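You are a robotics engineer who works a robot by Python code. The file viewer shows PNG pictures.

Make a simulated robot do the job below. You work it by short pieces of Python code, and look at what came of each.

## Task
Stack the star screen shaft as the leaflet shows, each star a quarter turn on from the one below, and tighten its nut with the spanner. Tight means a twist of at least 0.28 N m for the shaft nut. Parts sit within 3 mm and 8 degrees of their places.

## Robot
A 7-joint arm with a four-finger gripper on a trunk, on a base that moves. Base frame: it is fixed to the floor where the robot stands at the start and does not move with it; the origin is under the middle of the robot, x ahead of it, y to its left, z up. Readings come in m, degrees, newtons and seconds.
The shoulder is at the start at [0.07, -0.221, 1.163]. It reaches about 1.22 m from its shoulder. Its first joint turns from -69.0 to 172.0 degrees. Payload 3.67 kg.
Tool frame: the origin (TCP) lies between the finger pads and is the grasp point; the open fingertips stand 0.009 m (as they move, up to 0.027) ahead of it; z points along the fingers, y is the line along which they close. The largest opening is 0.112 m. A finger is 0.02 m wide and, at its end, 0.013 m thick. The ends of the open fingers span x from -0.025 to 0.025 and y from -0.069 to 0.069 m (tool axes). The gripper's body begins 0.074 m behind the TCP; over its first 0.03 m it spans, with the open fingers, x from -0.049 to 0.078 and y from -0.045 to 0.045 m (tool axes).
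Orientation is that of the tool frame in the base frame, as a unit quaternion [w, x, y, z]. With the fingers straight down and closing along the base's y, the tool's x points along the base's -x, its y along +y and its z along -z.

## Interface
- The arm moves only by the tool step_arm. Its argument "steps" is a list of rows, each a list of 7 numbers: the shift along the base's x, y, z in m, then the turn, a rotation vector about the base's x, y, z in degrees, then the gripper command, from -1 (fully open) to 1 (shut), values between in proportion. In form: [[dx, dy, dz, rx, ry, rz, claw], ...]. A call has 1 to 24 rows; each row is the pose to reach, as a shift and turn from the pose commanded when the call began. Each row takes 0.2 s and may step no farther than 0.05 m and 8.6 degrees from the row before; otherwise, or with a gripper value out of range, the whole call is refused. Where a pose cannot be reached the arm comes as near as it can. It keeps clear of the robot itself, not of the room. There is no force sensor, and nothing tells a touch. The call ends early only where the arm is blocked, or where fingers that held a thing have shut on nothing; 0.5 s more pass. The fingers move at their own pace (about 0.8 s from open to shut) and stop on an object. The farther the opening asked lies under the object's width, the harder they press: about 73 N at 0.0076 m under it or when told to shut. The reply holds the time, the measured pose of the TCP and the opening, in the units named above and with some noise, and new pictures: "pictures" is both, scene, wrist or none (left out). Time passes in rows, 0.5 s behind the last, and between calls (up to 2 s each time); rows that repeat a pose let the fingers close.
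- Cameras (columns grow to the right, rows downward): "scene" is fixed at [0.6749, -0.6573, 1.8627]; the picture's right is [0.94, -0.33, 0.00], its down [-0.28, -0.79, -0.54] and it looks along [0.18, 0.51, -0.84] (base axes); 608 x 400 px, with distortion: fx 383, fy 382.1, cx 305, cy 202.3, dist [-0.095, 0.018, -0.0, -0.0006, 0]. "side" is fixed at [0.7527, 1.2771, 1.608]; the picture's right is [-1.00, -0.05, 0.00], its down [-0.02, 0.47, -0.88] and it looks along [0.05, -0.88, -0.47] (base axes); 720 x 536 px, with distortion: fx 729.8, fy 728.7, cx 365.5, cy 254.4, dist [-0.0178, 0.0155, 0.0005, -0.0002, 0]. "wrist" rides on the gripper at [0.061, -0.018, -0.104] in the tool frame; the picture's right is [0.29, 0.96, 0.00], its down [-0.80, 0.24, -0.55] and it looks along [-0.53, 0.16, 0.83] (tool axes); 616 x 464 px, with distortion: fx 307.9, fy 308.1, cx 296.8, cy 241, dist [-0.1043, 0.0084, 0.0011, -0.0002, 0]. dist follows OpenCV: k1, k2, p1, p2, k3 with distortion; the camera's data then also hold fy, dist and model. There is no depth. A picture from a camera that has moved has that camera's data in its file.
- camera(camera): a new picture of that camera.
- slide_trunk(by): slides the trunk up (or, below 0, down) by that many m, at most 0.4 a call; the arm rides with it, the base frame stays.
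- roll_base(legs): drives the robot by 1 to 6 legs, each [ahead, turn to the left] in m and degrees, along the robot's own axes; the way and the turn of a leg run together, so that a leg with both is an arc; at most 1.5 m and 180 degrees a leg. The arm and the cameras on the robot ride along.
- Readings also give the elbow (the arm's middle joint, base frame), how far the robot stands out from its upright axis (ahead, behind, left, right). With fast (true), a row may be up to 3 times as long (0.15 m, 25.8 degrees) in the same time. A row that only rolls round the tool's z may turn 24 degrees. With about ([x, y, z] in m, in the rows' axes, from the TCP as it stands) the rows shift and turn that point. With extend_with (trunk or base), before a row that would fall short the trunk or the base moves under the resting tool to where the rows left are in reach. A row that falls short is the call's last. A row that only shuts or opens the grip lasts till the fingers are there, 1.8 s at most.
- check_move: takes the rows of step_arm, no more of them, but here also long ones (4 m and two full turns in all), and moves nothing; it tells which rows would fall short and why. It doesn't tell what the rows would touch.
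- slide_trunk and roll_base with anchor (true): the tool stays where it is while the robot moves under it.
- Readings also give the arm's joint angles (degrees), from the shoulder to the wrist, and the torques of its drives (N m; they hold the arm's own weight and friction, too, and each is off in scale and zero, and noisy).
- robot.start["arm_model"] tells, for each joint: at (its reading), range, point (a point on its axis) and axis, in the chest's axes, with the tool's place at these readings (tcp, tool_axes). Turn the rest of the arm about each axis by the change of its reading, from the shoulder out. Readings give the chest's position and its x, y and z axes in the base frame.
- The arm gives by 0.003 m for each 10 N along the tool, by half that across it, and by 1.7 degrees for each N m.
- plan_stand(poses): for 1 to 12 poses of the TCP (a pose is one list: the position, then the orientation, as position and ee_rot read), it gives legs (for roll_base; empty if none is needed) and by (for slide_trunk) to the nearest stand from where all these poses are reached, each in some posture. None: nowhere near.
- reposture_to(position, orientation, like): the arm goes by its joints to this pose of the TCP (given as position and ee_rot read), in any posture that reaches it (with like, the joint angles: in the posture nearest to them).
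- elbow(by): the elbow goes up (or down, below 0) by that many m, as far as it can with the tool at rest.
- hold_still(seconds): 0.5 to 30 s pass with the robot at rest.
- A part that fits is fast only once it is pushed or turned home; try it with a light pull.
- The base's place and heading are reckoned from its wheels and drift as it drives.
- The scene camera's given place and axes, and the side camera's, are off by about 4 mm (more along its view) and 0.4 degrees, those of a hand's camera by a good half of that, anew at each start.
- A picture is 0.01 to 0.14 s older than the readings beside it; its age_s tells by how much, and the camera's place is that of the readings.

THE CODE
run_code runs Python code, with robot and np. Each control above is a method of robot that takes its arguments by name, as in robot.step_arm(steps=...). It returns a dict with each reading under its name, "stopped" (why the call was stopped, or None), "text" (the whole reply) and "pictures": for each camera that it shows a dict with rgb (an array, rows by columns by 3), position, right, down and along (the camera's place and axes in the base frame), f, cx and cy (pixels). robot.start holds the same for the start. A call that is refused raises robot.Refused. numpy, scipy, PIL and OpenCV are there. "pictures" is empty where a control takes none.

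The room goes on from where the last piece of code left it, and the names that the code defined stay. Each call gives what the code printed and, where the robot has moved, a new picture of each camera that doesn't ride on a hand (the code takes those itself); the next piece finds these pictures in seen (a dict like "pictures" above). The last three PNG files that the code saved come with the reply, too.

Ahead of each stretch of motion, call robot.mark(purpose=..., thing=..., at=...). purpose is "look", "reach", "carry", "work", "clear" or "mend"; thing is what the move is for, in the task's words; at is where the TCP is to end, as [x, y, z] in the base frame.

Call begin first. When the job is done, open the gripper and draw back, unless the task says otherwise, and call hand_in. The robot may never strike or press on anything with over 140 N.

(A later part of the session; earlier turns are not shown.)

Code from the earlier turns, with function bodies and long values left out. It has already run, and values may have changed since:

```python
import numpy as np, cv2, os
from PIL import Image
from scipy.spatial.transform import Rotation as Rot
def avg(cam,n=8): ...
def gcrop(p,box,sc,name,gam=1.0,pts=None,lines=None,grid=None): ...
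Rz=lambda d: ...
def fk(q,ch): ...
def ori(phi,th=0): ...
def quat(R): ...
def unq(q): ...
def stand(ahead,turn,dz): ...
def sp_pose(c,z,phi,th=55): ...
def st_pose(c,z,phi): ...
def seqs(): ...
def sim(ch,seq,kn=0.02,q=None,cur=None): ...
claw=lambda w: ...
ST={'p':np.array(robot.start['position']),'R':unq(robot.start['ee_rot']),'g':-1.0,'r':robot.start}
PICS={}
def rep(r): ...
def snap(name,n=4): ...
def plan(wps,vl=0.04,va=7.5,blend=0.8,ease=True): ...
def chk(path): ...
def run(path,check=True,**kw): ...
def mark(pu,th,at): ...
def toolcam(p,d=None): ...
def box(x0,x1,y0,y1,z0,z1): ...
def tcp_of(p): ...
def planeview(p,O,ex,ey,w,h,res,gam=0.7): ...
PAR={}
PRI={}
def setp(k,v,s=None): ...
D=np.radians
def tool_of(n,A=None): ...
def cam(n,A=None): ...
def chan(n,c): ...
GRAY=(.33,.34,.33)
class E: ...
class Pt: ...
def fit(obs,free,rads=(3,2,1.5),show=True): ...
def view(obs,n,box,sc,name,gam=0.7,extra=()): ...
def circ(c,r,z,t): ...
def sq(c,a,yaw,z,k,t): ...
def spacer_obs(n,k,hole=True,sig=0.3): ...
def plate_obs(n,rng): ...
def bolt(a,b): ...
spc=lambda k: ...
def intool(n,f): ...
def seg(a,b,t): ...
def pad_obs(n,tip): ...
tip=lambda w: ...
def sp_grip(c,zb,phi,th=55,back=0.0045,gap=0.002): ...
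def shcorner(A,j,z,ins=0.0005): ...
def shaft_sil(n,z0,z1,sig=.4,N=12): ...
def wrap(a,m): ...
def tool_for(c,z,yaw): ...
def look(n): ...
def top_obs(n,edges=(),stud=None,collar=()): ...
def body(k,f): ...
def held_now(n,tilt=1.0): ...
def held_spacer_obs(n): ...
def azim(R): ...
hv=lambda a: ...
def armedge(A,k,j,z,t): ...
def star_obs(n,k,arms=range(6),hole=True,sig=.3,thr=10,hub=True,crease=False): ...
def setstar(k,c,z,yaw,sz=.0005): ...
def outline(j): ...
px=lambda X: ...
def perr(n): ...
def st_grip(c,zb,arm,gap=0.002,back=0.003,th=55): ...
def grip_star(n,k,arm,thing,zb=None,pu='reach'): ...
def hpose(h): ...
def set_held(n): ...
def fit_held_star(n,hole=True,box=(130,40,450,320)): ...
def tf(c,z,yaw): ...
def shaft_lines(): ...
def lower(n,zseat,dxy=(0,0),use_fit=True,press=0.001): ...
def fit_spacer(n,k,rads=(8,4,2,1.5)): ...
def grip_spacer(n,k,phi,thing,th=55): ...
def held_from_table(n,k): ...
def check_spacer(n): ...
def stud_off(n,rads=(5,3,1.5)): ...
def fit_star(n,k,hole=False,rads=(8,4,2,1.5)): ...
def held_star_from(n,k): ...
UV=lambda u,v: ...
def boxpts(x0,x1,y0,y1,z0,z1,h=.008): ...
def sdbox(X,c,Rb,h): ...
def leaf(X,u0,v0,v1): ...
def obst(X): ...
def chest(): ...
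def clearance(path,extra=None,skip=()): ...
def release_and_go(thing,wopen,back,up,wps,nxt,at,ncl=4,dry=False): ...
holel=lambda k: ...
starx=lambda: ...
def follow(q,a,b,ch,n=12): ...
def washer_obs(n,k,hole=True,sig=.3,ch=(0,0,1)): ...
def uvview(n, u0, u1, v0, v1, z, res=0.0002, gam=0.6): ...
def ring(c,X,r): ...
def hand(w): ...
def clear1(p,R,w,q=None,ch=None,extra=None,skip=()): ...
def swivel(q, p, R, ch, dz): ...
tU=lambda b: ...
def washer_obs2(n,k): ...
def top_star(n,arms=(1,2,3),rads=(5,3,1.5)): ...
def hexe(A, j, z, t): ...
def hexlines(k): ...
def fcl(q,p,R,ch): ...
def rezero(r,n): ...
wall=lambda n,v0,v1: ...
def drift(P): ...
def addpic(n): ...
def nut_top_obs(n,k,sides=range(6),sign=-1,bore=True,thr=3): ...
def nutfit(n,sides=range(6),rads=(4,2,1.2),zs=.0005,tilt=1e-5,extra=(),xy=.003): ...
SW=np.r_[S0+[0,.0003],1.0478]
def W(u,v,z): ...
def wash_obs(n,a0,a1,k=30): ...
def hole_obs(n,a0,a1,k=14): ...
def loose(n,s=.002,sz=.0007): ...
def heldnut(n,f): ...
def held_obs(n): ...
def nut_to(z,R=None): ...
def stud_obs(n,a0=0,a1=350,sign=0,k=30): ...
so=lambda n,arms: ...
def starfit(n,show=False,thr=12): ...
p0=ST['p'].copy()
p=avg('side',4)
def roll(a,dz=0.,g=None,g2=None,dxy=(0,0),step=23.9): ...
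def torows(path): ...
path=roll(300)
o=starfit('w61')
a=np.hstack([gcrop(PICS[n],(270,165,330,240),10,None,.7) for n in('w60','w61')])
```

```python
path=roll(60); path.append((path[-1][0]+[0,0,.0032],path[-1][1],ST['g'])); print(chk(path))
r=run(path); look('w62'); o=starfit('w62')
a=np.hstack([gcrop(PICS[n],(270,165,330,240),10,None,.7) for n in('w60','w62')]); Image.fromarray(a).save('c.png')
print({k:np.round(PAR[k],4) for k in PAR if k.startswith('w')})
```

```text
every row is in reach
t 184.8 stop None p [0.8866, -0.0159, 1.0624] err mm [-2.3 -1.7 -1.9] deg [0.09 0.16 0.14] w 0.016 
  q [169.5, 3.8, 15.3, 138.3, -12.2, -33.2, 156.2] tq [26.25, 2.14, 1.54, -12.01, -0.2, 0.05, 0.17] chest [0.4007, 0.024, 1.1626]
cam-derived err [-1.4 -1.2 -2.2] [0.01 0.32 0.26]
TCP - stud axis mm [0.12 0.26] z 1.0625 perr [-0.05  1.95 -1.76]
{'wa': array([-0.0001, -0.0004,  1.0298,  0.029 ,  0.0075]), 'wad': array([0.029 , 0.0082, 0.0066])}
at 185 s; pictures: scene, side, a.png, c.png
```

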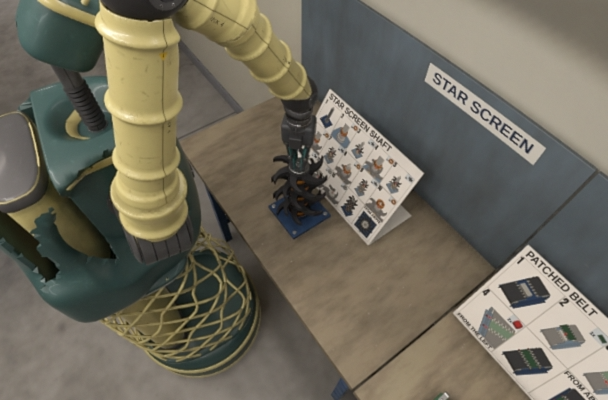

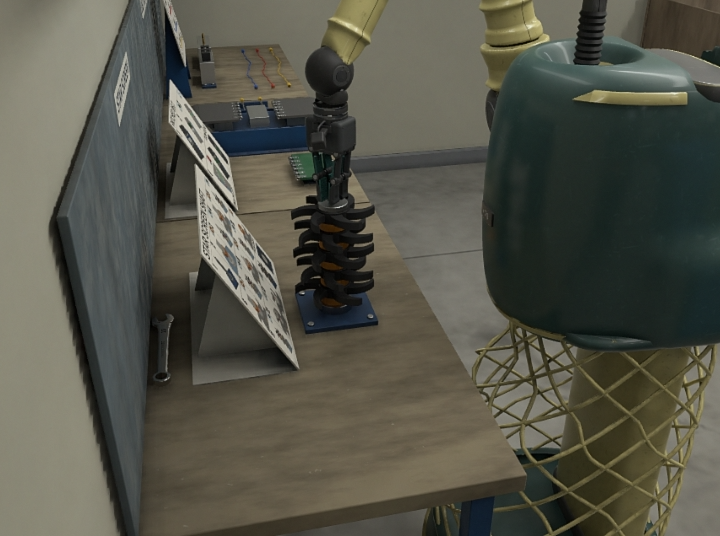

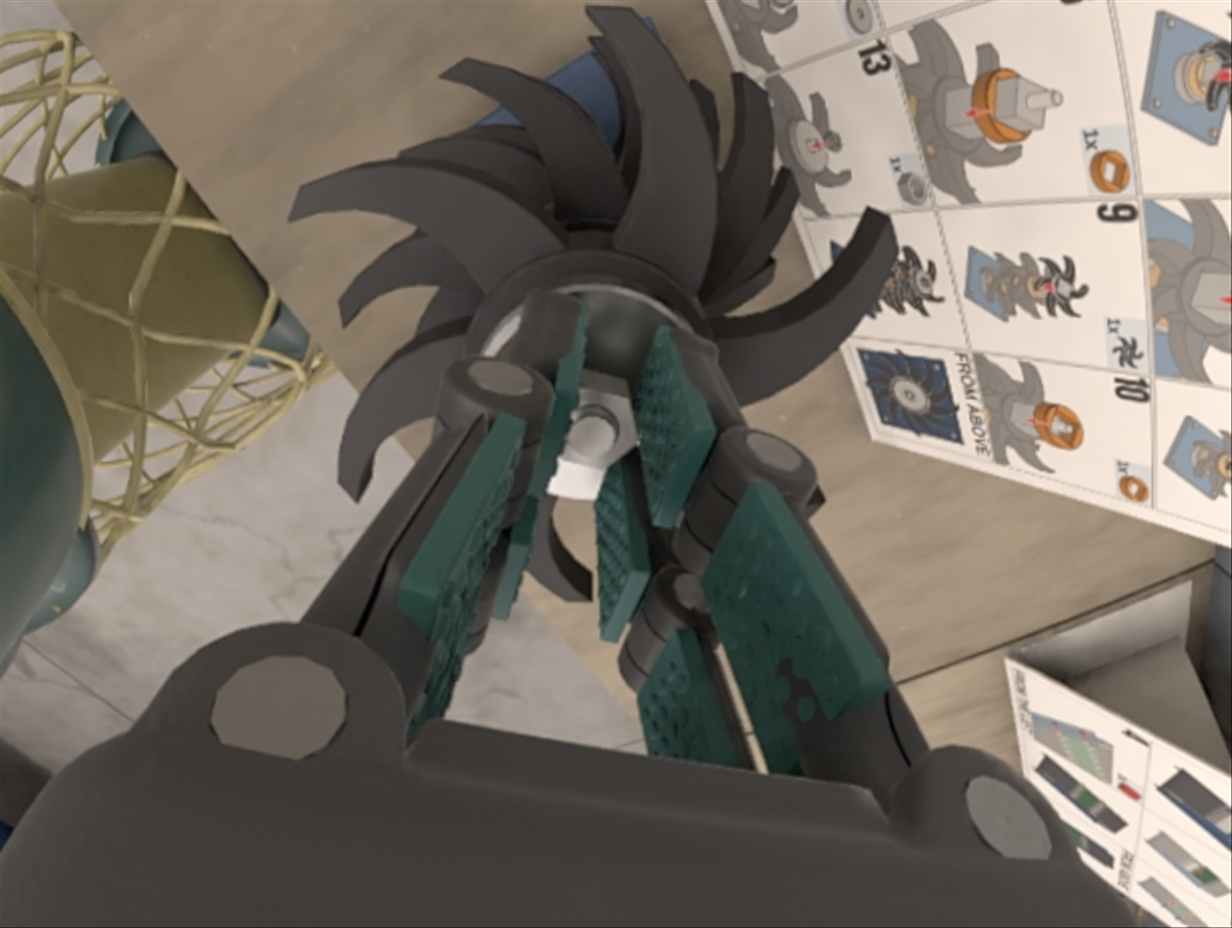

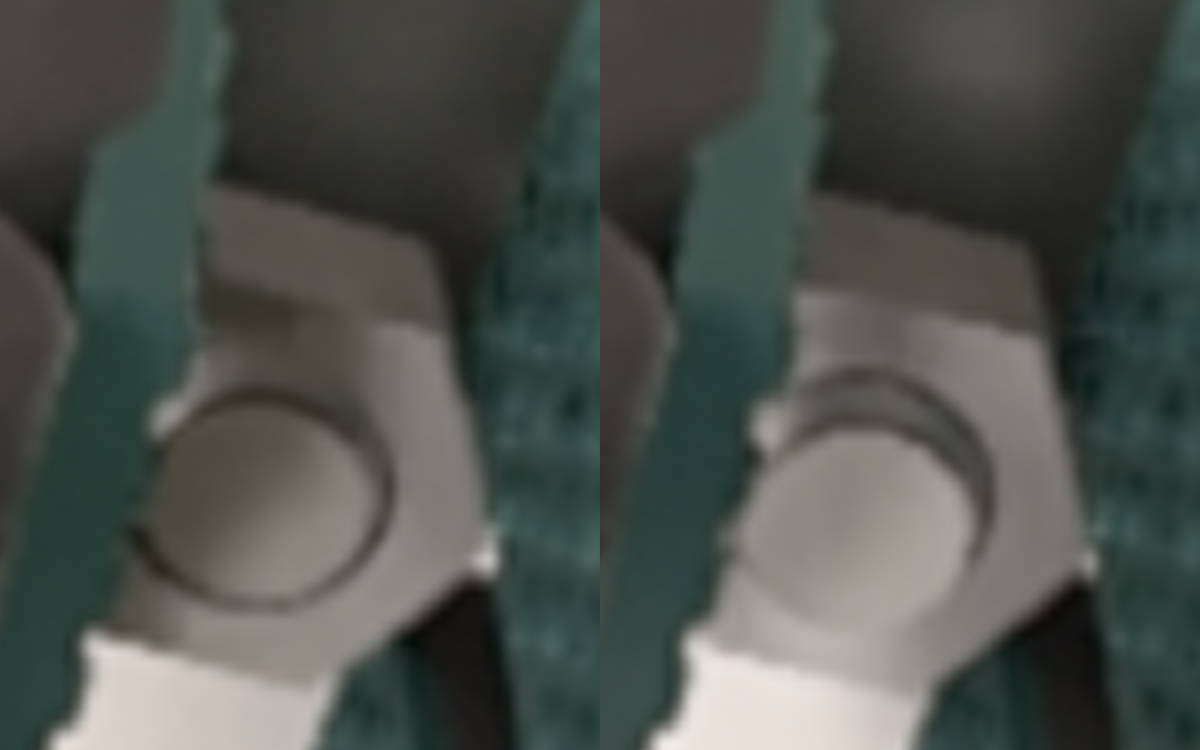

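```python
def back(a,dz,w=.033):
    return [(ST['p'].copy(),ST['R'],claw(w))]+roll(-a,dz,claw(w))
path=back(360,-.0018); print(chk(path))
try: r=run(path)
except robot.Refused as e: print('refused',e); raise
look('w63'); o=starfit('w63'); gcrop(PICS['w63'],(230,130,370,270),7,'b.png',.7);
p=avg('side',4); gcrop(p,(295,165,375,225),12,'c.png',0.7);
```

```text
every row is in reach
t 189.7 stop None p [0.8882, -0.0165, 1.0621] err mm [-0.7 -2.3 -0.4] deg [-0.15 -0.12 -0.22] w 0.0331 
  q [128.3, 49.3, 66.5, 138.3, -68.8, -77.6, -146.7] tq [33.39, -6.18, 12.73, -6.8, 0.03, -0.08, 0.12] chest [0.401, 0.022, 1.1636]
cam-derived err [-1.2 -0.3 -0.5] [-0.13 -0.08 -0.17]
TCP - stud axis mm [ 1.04 -0.56] z 1.0623 perr [ 0.86  1.14 -0.2 ]
at 190 s; pictures: scene, side, a.png, b.png, c.png
```

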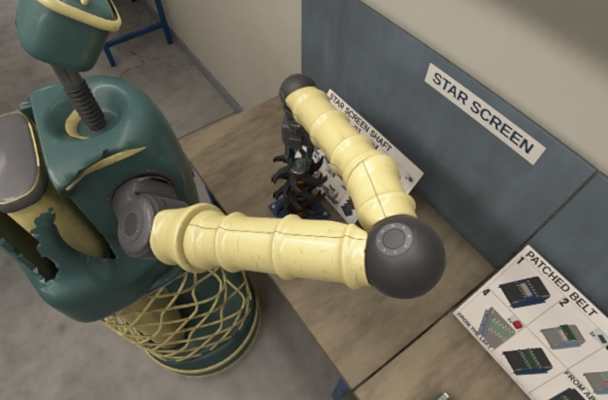

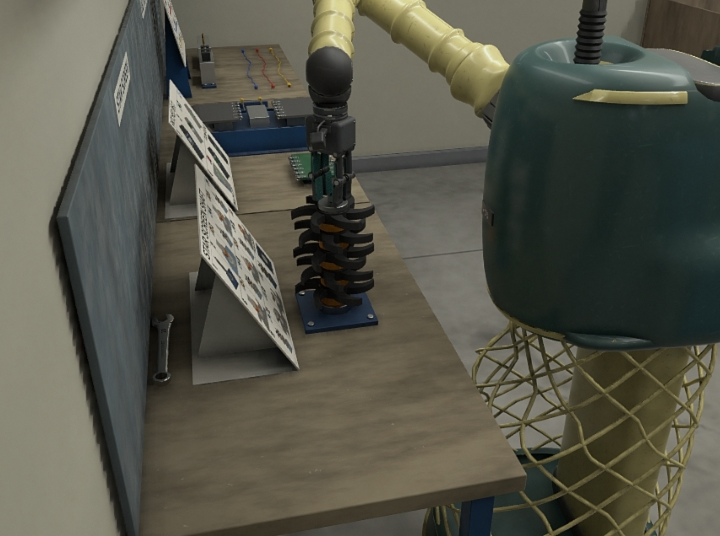

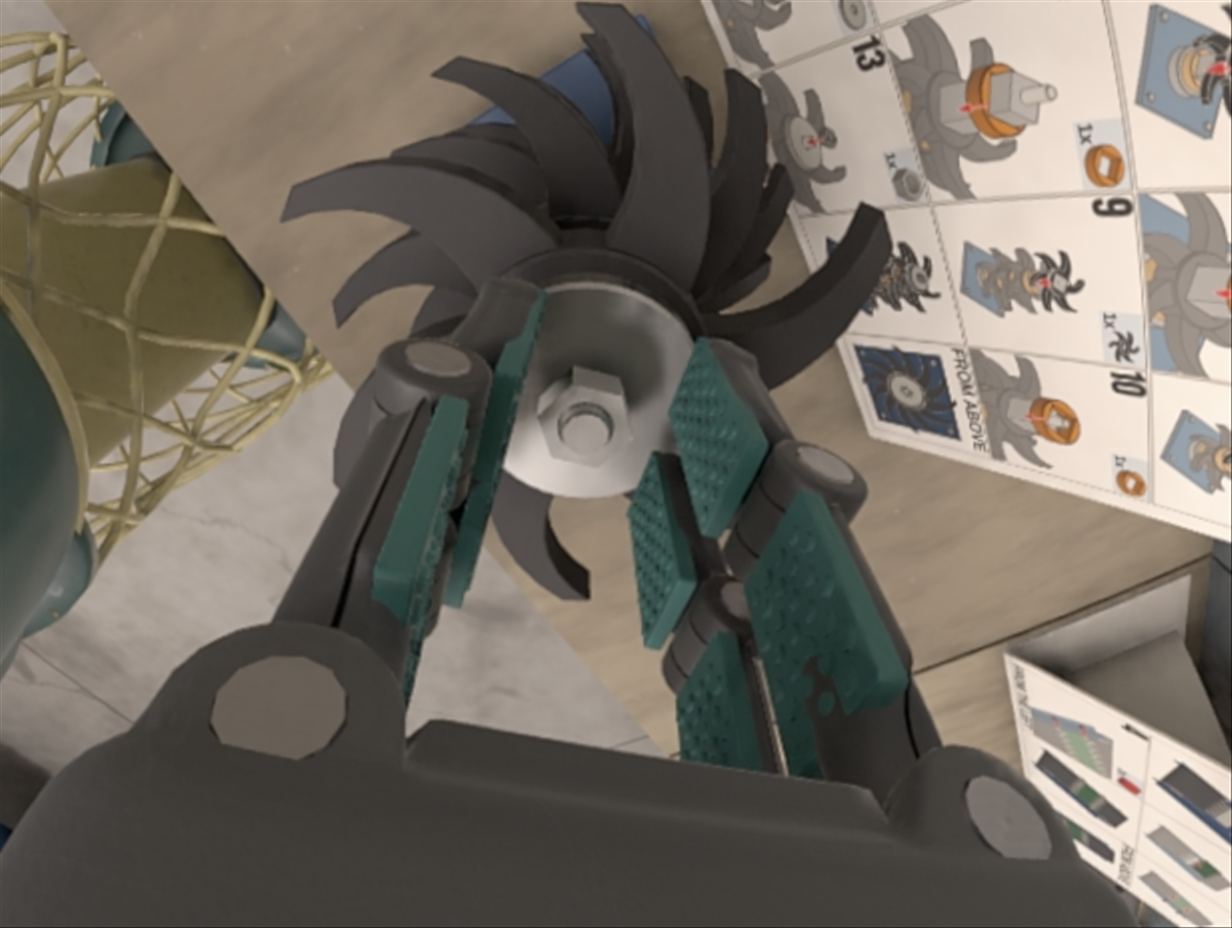

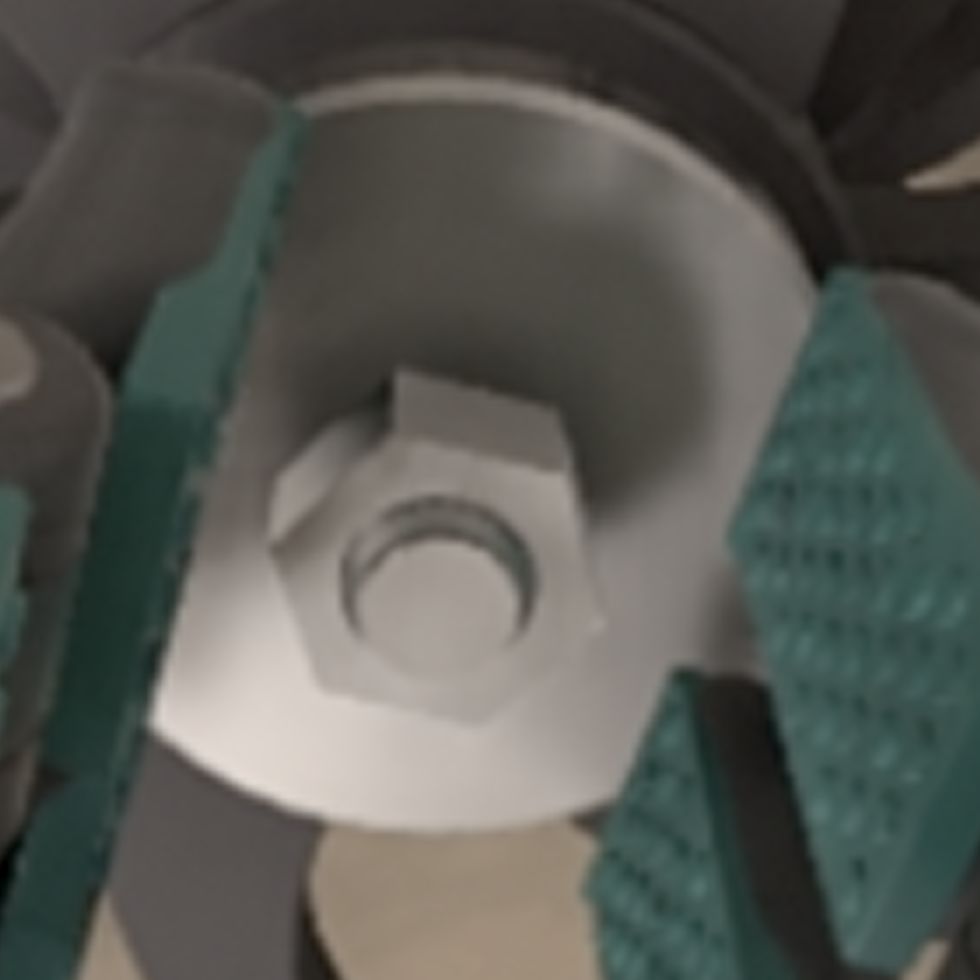

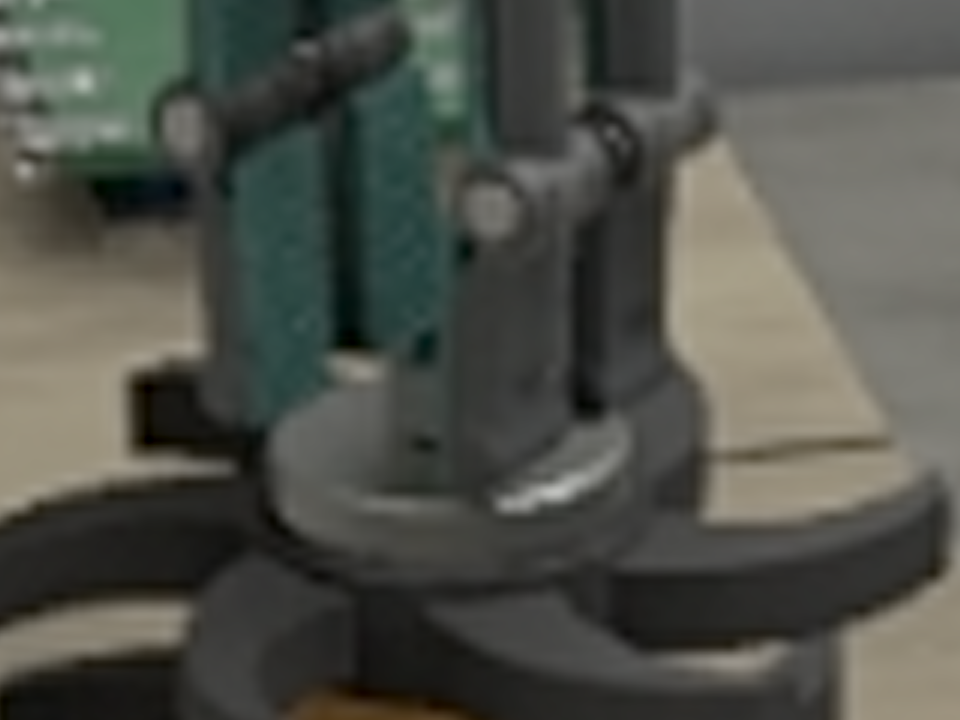

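```python
def stroke(a,dxy=(0,0),dz0=0.,w=.0130,pitch=.0024):
    p0,R0,g0=ST['p'].copy(),ST['R'],ST['g']; p1=p0+np.r_[dxy,dz0]
    path=[(p1,R0,claw(.021)),(p1,R0,claw(w))]; ST['p']=p1; path+=roll(a,-pitch*a/360,claw(w)); ST['p']=p0; return path
path=stroke(360,(-.0007,.0004)); r=run(path); look('w64'); o=starfit('w64')
a=np.hstack([gcrop(PICS[n],(270,165,330,240),10,None,.7) for n in('w62','w64')]); Image.fromarray(a).save('c.png')
```

```text
t 193.9 stop None p [0.8857, -0.016, 1.06] err mm [-2.5 -2.2 -0.1] deg [ 0.4   0.07 -0.73] w 0.016 
  q [168.8, 5.3, 15.7, 138.5, -14.9, -32.8, 159.3] tq [23.54, 2.62, 0.01, -8.88, -0.49, -0.55, 0.11] chest [0.3999, 0.0237, 1.1623]
cam-derived err [-1.1 -0.1 -1.4] [ 0.41 -0.04 -0.51]
TCP - stud axis mm [-0.56 -0.29] z 1.059 perr [-0.04  1.01 -1.15]
at 194 s; pictures: scene, side, a.png, c.png
```

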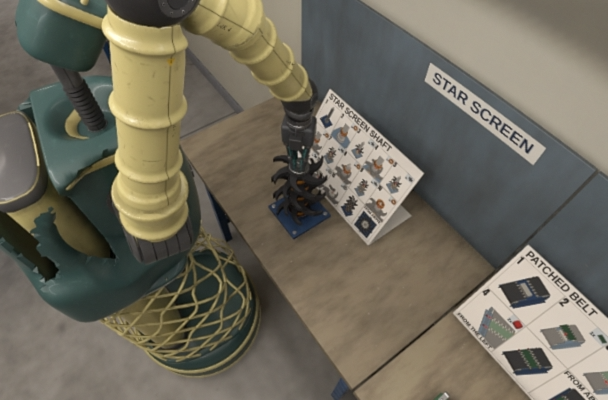

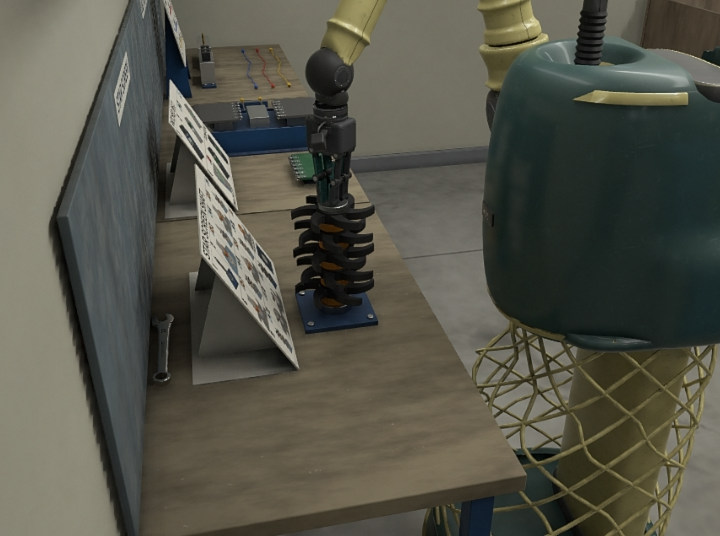

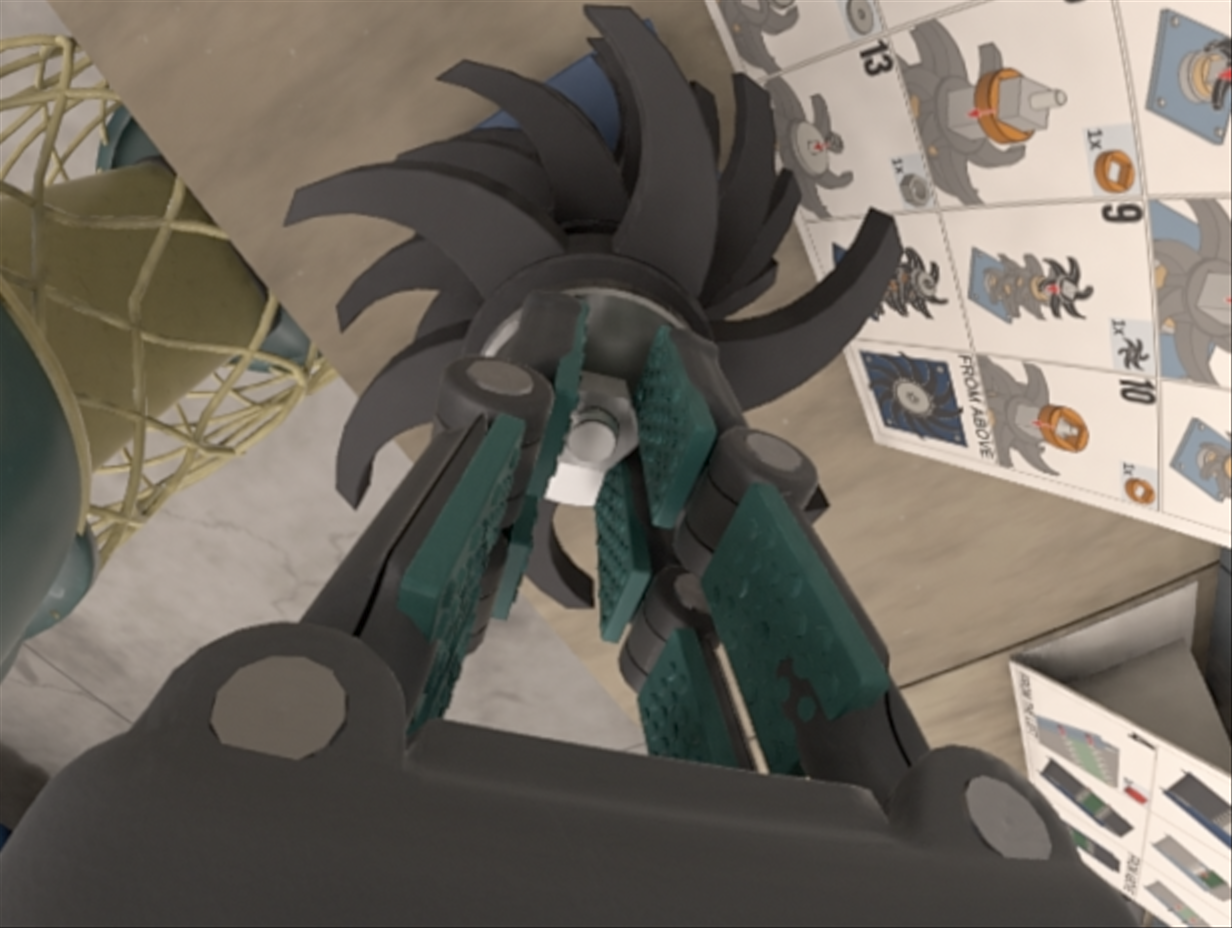

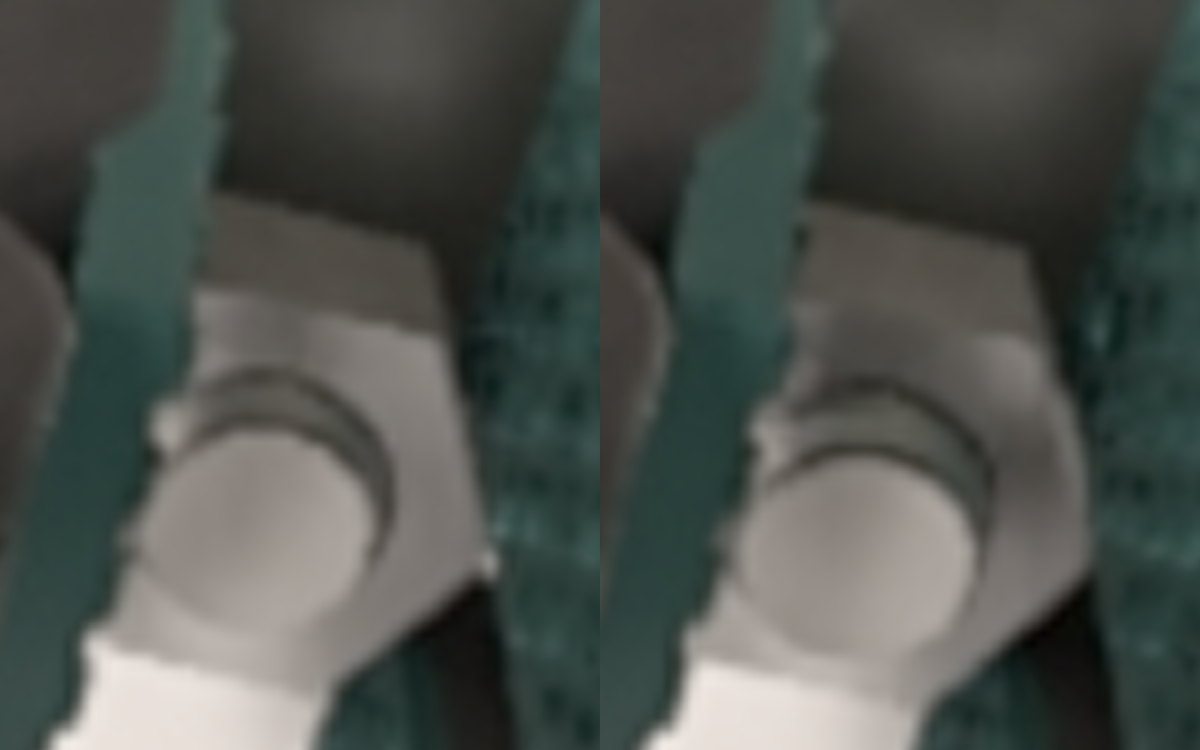

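```python
path=back(215,.0005); r=run(path); look('w65'); o=starfit('w65'); gcrop(PICS['w65'],(230,130,370,270),7,'b.png',.7);
p=avg('side',8); PICS['SD20']=p; gcrop(p,(305,175,365,220),16,'c.png',0.7);
print([(n,round(azim(tcp_of(PICS[n])[1])),tcp_of(PICS[n])[0].round(3).tolist()) for n in ['w46','w47','w48','w49','w50'] if n in PICS])
```

```text
t 196.8 stop None p [0.888, -0.0159, 1.0604] err mm [-0.2 -2.1 -0.2] deg [ 0.07 -0.47  0.23] w 0.0333 
  q [143.2, 42.9, 49.7, 138.6, -63.9, -65.2, -7.2] tq [31.8, -7.23, 11.84, -7.4, 0.02, 0.12, 0.16] chest [0.4008, 0.0231, 1.1637]
cam-derived err [-1.6 -0.3  0.5] [ 0.08 -0.39  0.29]
TCP - stud axis mm [0.01 0.37] z 1.0599 perr [ 0.53  1.66 -0.74]
[('w46', 75, [0.902, -0.052, 1.028]), ('w47', 106, [0.886, 0.142, 0.849]), ('w48', 106, [0.89, 0.139, 0.809]), ('w49', 106, [0.889, -0.009, 1.078]), ('w50', 106, [0.888, -0.012, 1.048])]
at 197 s; pictures: scene, side, a.png, b.png, c.png
```

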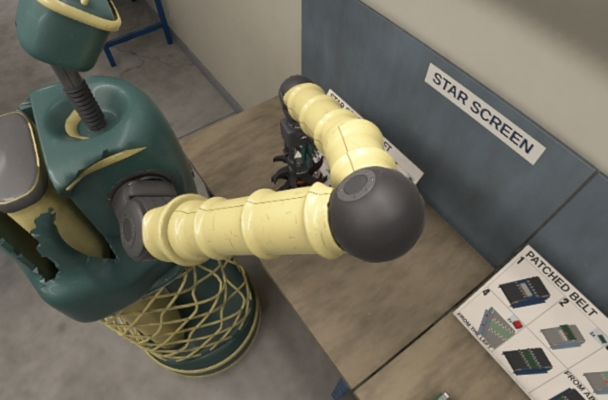

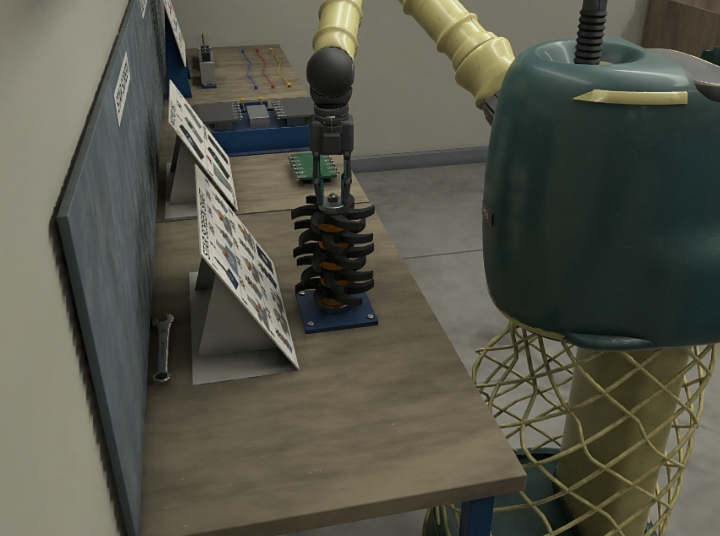

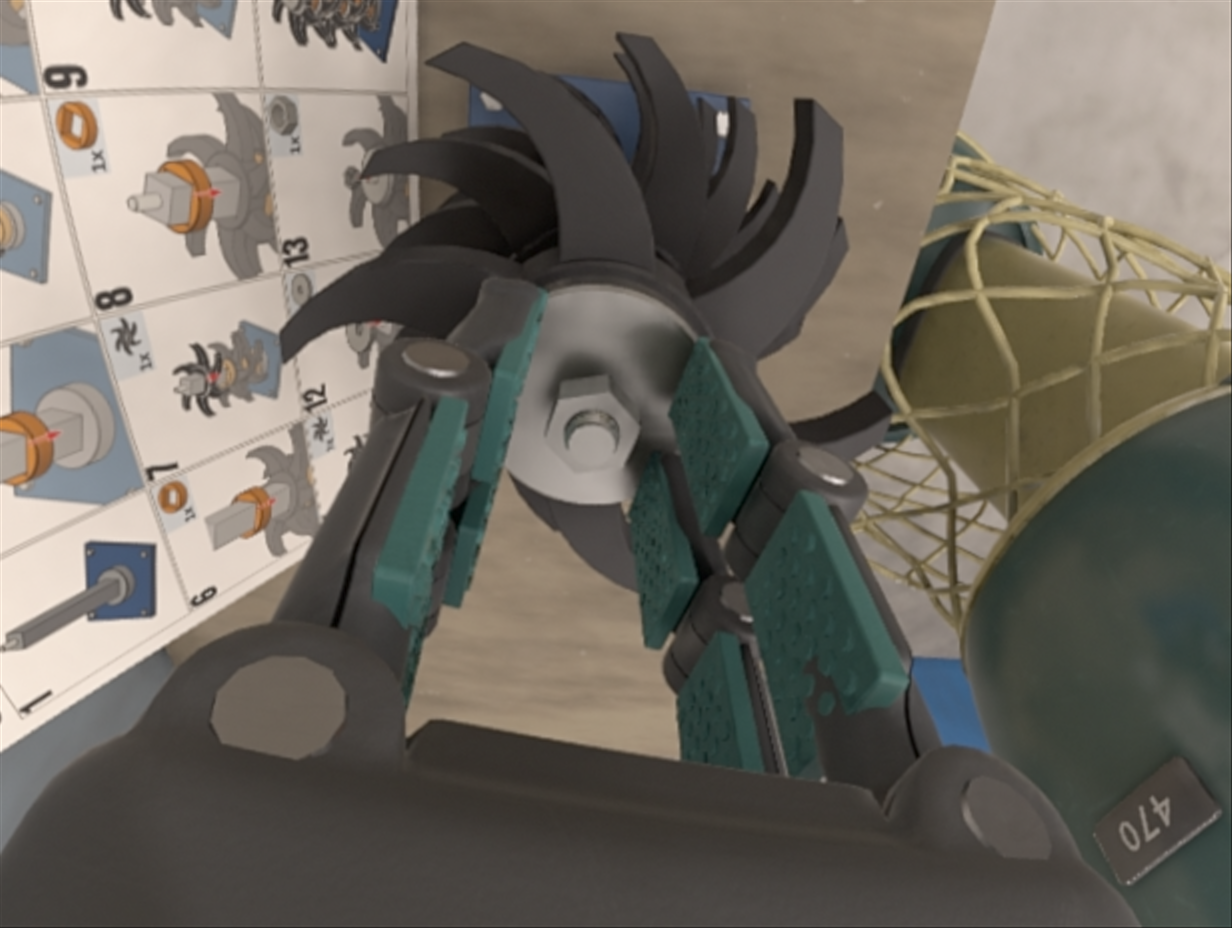

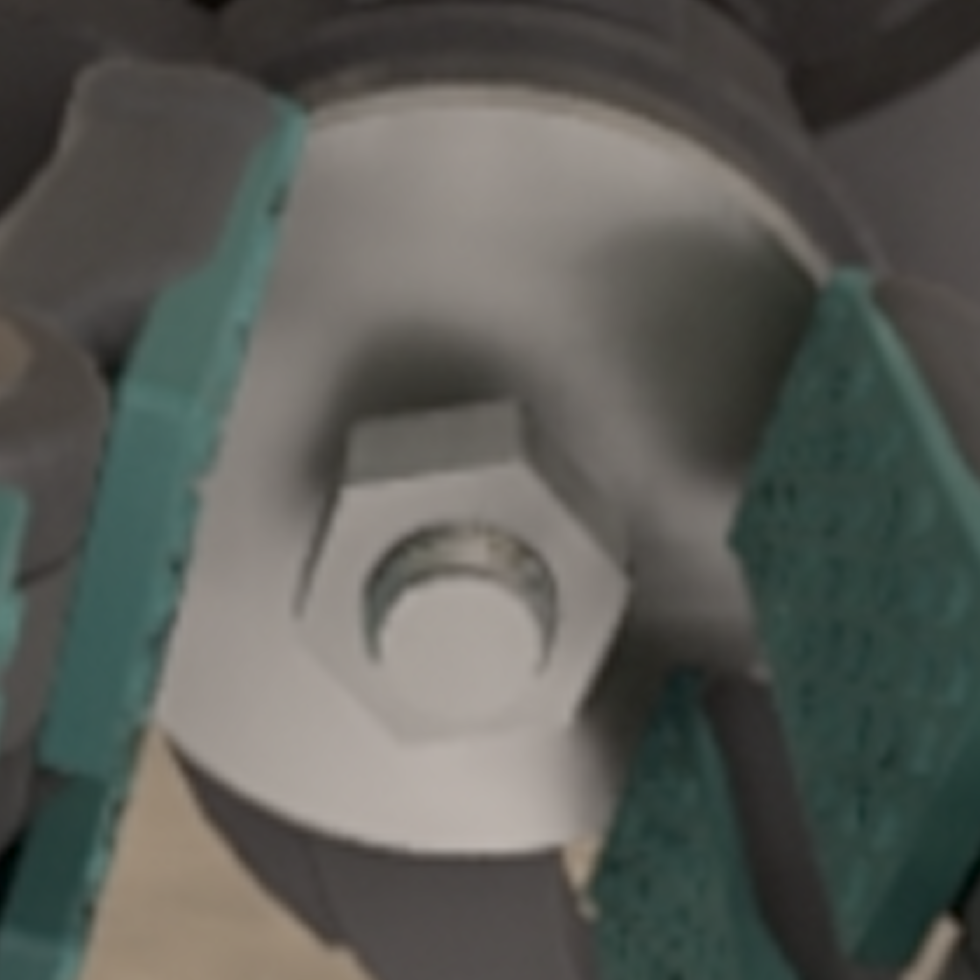

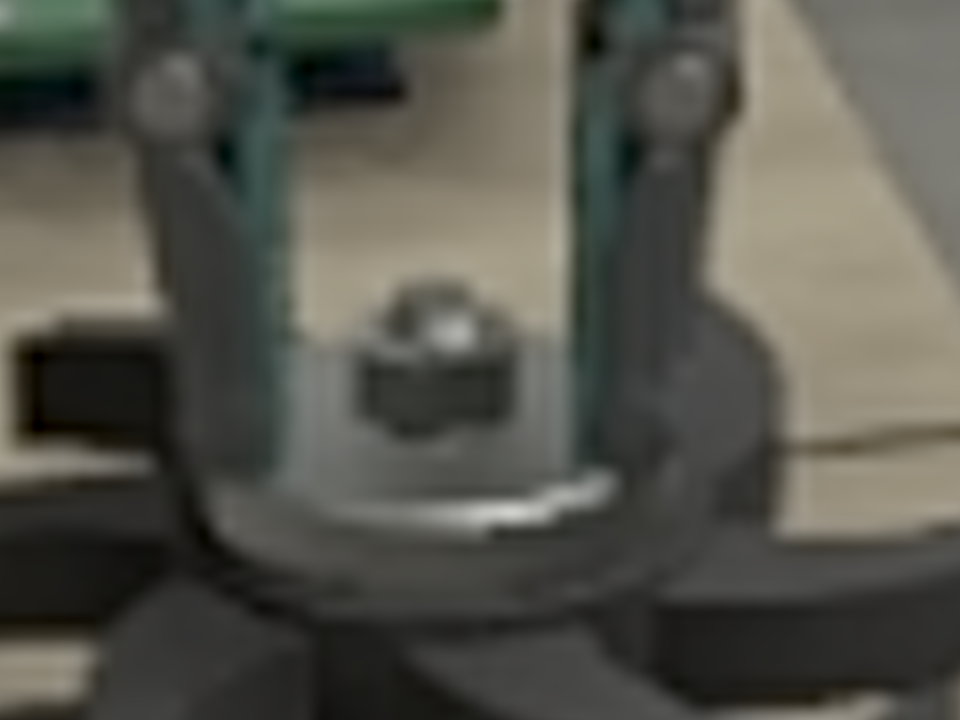

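```python
ZW=1.0285
setp('wb',[0,0,.029,.0012,0],[.001,.001,.0005,.0005,.0002])   # centre, R, chamfer, far-edge bias
setp('nz',[1.0370,.0019],[.003,.001]); setp('sz',[1.047],[.003]); setp('sr',[.005],[.0005]); setp('nd',[.019,.0096,.006],[.0002,.0003,.0003])
TURN={'w60':0,'w61':300/360,'w62':1,'w63':1,'w64':2,'w65':2}
def caz(n): d=cam(n)['position']-SW; return np.degrees(np.arctan2(d[1],d[0]))
def vis_mask(n,X,m=.0012):
    """False where the fingers hide X"""
    P,R=tool_of(n); c=R.T@(cam(n)['position']-P); Xt=(X-P)@R; w=PICS[n]['w']; s=np.linspace(.02,1,200)[:,None,None]; Q=c+(Xt-c)*s; t=tip(w)
    ax,ay,z=np.abs(Q[...,0]),np.abs(Q[...,1]),Q[...,2]
    hid=(ax>.005-m)&(ax<.025+m)&(ay>w/2-m)&(ay<w/2+np.where(z<t-.035,.022,.0125)+m)&(z<t+m)&(z>t-.06)
    return ~hid.any(0)
def EV(n,fn,ts,*a,**k):
    ok=vis_mask(n,fn(PAR,ts)); return [E(n,fn,ts[ok],*a,**k)] if ok.sum()>1 else []
def top_obs(n,nut=True):
    a=caz(n); wc=lambda A:SW[:2]+A['wb'][:2]; o=[]
    o+=EV(n,lambda A,t:circ(wc(A),A['wb'][2],ZW-A['wb'][3],t),D(a+np.linspace(-45,45,19)),GRAY,-1,6)
    o+=EV(n,lambda A,t:circ(wc(A),A['wb'][2]-A['wb'][3],ZW,t),D(a+np.linspace(-35,35,15)),GRAY,0,8,.5)
    o+=EV(n,lambda A,t:circ(wc(A),A['wb'][2]+A['wb'][4],ZW-A['wb'][3],t),D(a+np.linspace(75,285,43)),GRAY,-1,8)
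    o+=EV(n,lambda A,t:circ(SW,A['sr'][0],A['sz'][0],t),D(a+np.linspace(-80,80,13)),GRAY,-1 if nut else 1,8,.5)
    if nut:
        if 'y_'+n not in PAR: setp('y_'+n,[D(30.5)-2*np.pi*TURN[n]],[.1])
        nb=lambda f:(lambda A,t:f(A,t)@Rz(np.degrees(A['y_'+n][0])).T+np.r_[SW[:2],A['nz'][0]-TURN[n]*A['nz'][1]])
        for j in range(6):
            rel=abs(wrap(np.degrees(PAR['y_'+n][0])+60*j+30-a,360))
            if rel<55 or rel>85: o+=EV(n,nb(lambda A,t,j=j:hexe(A,j,A['nd'][1],t)),np.linspace(.15,.85,7),GRAY,0,5)
            if rel<55: o+=EV(n,nb(lambda A,t,j=j:hexe(A,j,0,t)),np.linspace(.15,.85,7),GRAY,0,5)
    return o
NS=['w60','w61','w62','w63','w64','w65']
for n in NS: 
    d=PAR['c_'+n].copy(); addpic(n); loose(n,.003,.0008); PAR['c_'+n]=d
o=sum([top_obs(n) for n in NS],[])
fit(o,['wb','nz','sz','sr','nd']+['c_'+n for n in NS]+['y_'+n for n in NS],rads=(2.5,1.5,1.2,1.0),show=['wb','nz','sz','sr','nd'])
print([round(tool_of(n)[0][2],4) for n in NS],[round(np.degrees(PAR['y_'+n][0])%60,1) for n in NS])
view(o,'w63',(230,130,370,270),7,'b.png'); view(o,'w65',(230,130,370,270),7,'c.png');
```

```text
rms 0.44 414
  wb [-0.21, -0.79, 29.05, 0.01, -0.22] +- [0.05, 0.04, 0.1, 0.03, 0.16]
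  nz [1035.62, 1.83] +- [0.24, 0.11]
  sz [1046.98] +- [0.26]
  sr [5.02] +- [0.08]
  nd [19.09, 9.85, 6.0] +- [0.06, 0.09, 0.3]
[np.float64(1.0647), np.float64(1.0629), np.float64(1.0623), np.float64(1.0624), np.float64(1.0594), np.float64(1.0598)] [np.float64(31.0), np.float64(30.2), np.float64(31.6), np.float64(30.7), np.float64(31.8), np.float64(31.5)]
at 197 s; pictures: b.png, c.png
```

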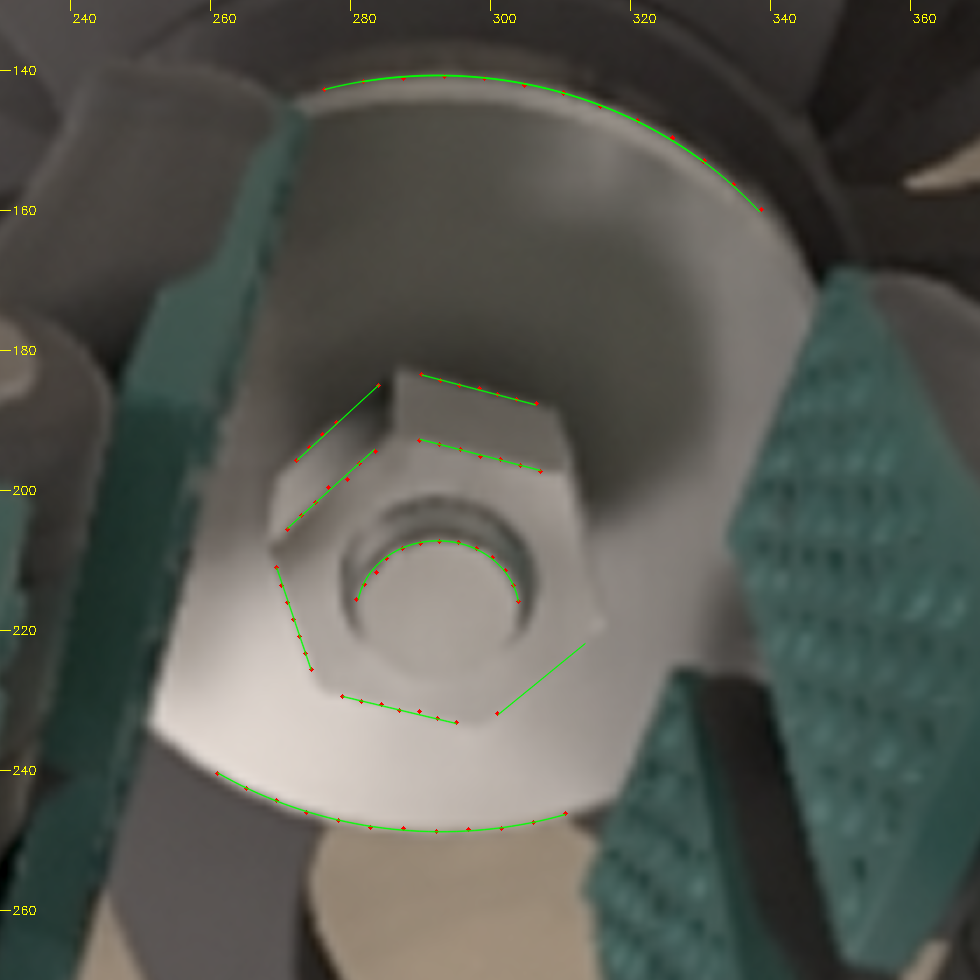

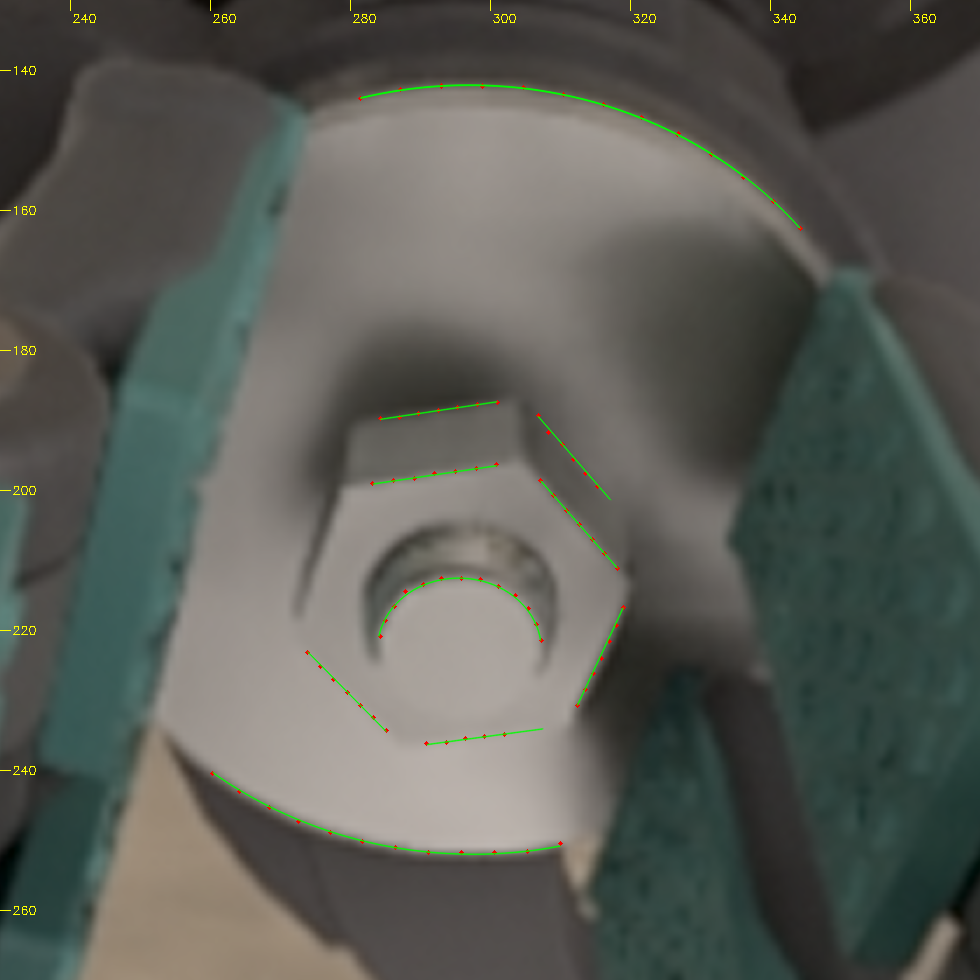

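```python
def topfit(NS,rads=(1.0,.9),extra=(),fr=()):
    o=sum([top_obs(n) for n in NS],[])+list(extra)
    fit(o,['wb','nz','sz','sr','nd']+['c_'+n for n in NS]+['y_'+n for n in NS]+list(fr),rads=rads,show=['wb','nz','sz','sr','nd'])
    print('gap0',(PAR['nz'][0]-ZW)*1e3,'now',(PAR['nz'][0]-ZW-TURN[NS[-1]]*PAR['nz'][1])*1e3,[float(round(tool_of(n)[0][2],4)) for n in NS],[float(round(np.degrees(PAR['y_'+n][0])%60,1)) for n in NS]); return o
ZW=1.0285+.00125; PAR['wb'][3]=.00125
o=topfit(NS)
PRI['wb'][1][4]=1e-5; setp('nd',[.019,.0096,.006],[.0002,1e-5,.0003]); o=topfit(NS)
view(o,'w63',(230,130,370,270),7,'b.png'); view(o,'w65',(230,130,370,270),7,'c.png');
```

```text
rms 0.43 391
  wb [-0.22, -0.79, 28.98, 1.1, -0.16] +- [0.05, 0.04, 0.1, 0.03, 0.16]
  nz [1035.82, 1.81] +- [0.25, 0.11]
  sz [1047.17] +- [0.26]
  sr [5.02] +- [0.08]
  nd [19.05, 9.84, 6.0] +- [0.06, 0.08, 0.3]
gap0 6.06699398640087 now 2.44294522149257 [1.0647, 1.063, 1.0623, 1.0624, 1.0595, 1.0598] [30.9, 31.0, 31.7, 30.7, 31.8, 31.5]
rms 0.46 392
  wb [-0.24, -0.79, 28.87, 1.1, -0.0] +- [0.05, 0.04, 0.07, 0.03, 0.01]
  nz [1036.16, 1.81] +- [0.17, 0.11]
  sz [1047.28] +- [0.21]
  sr [5.0] +- [0.08]
  nd [19.05, 9.6, 6.0] +- [0.06, 0.01, 0.3]
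gap0 6.407545698958295 now 2.790531406294026 [1.0645, 1.0628, 1.0621, 1.0622, 1.0593, 1.0596] [31.5, 30.7, 31.7, 30.6, 31.8, 31.5]
at 197 s; pictures: b.png, c.png
```

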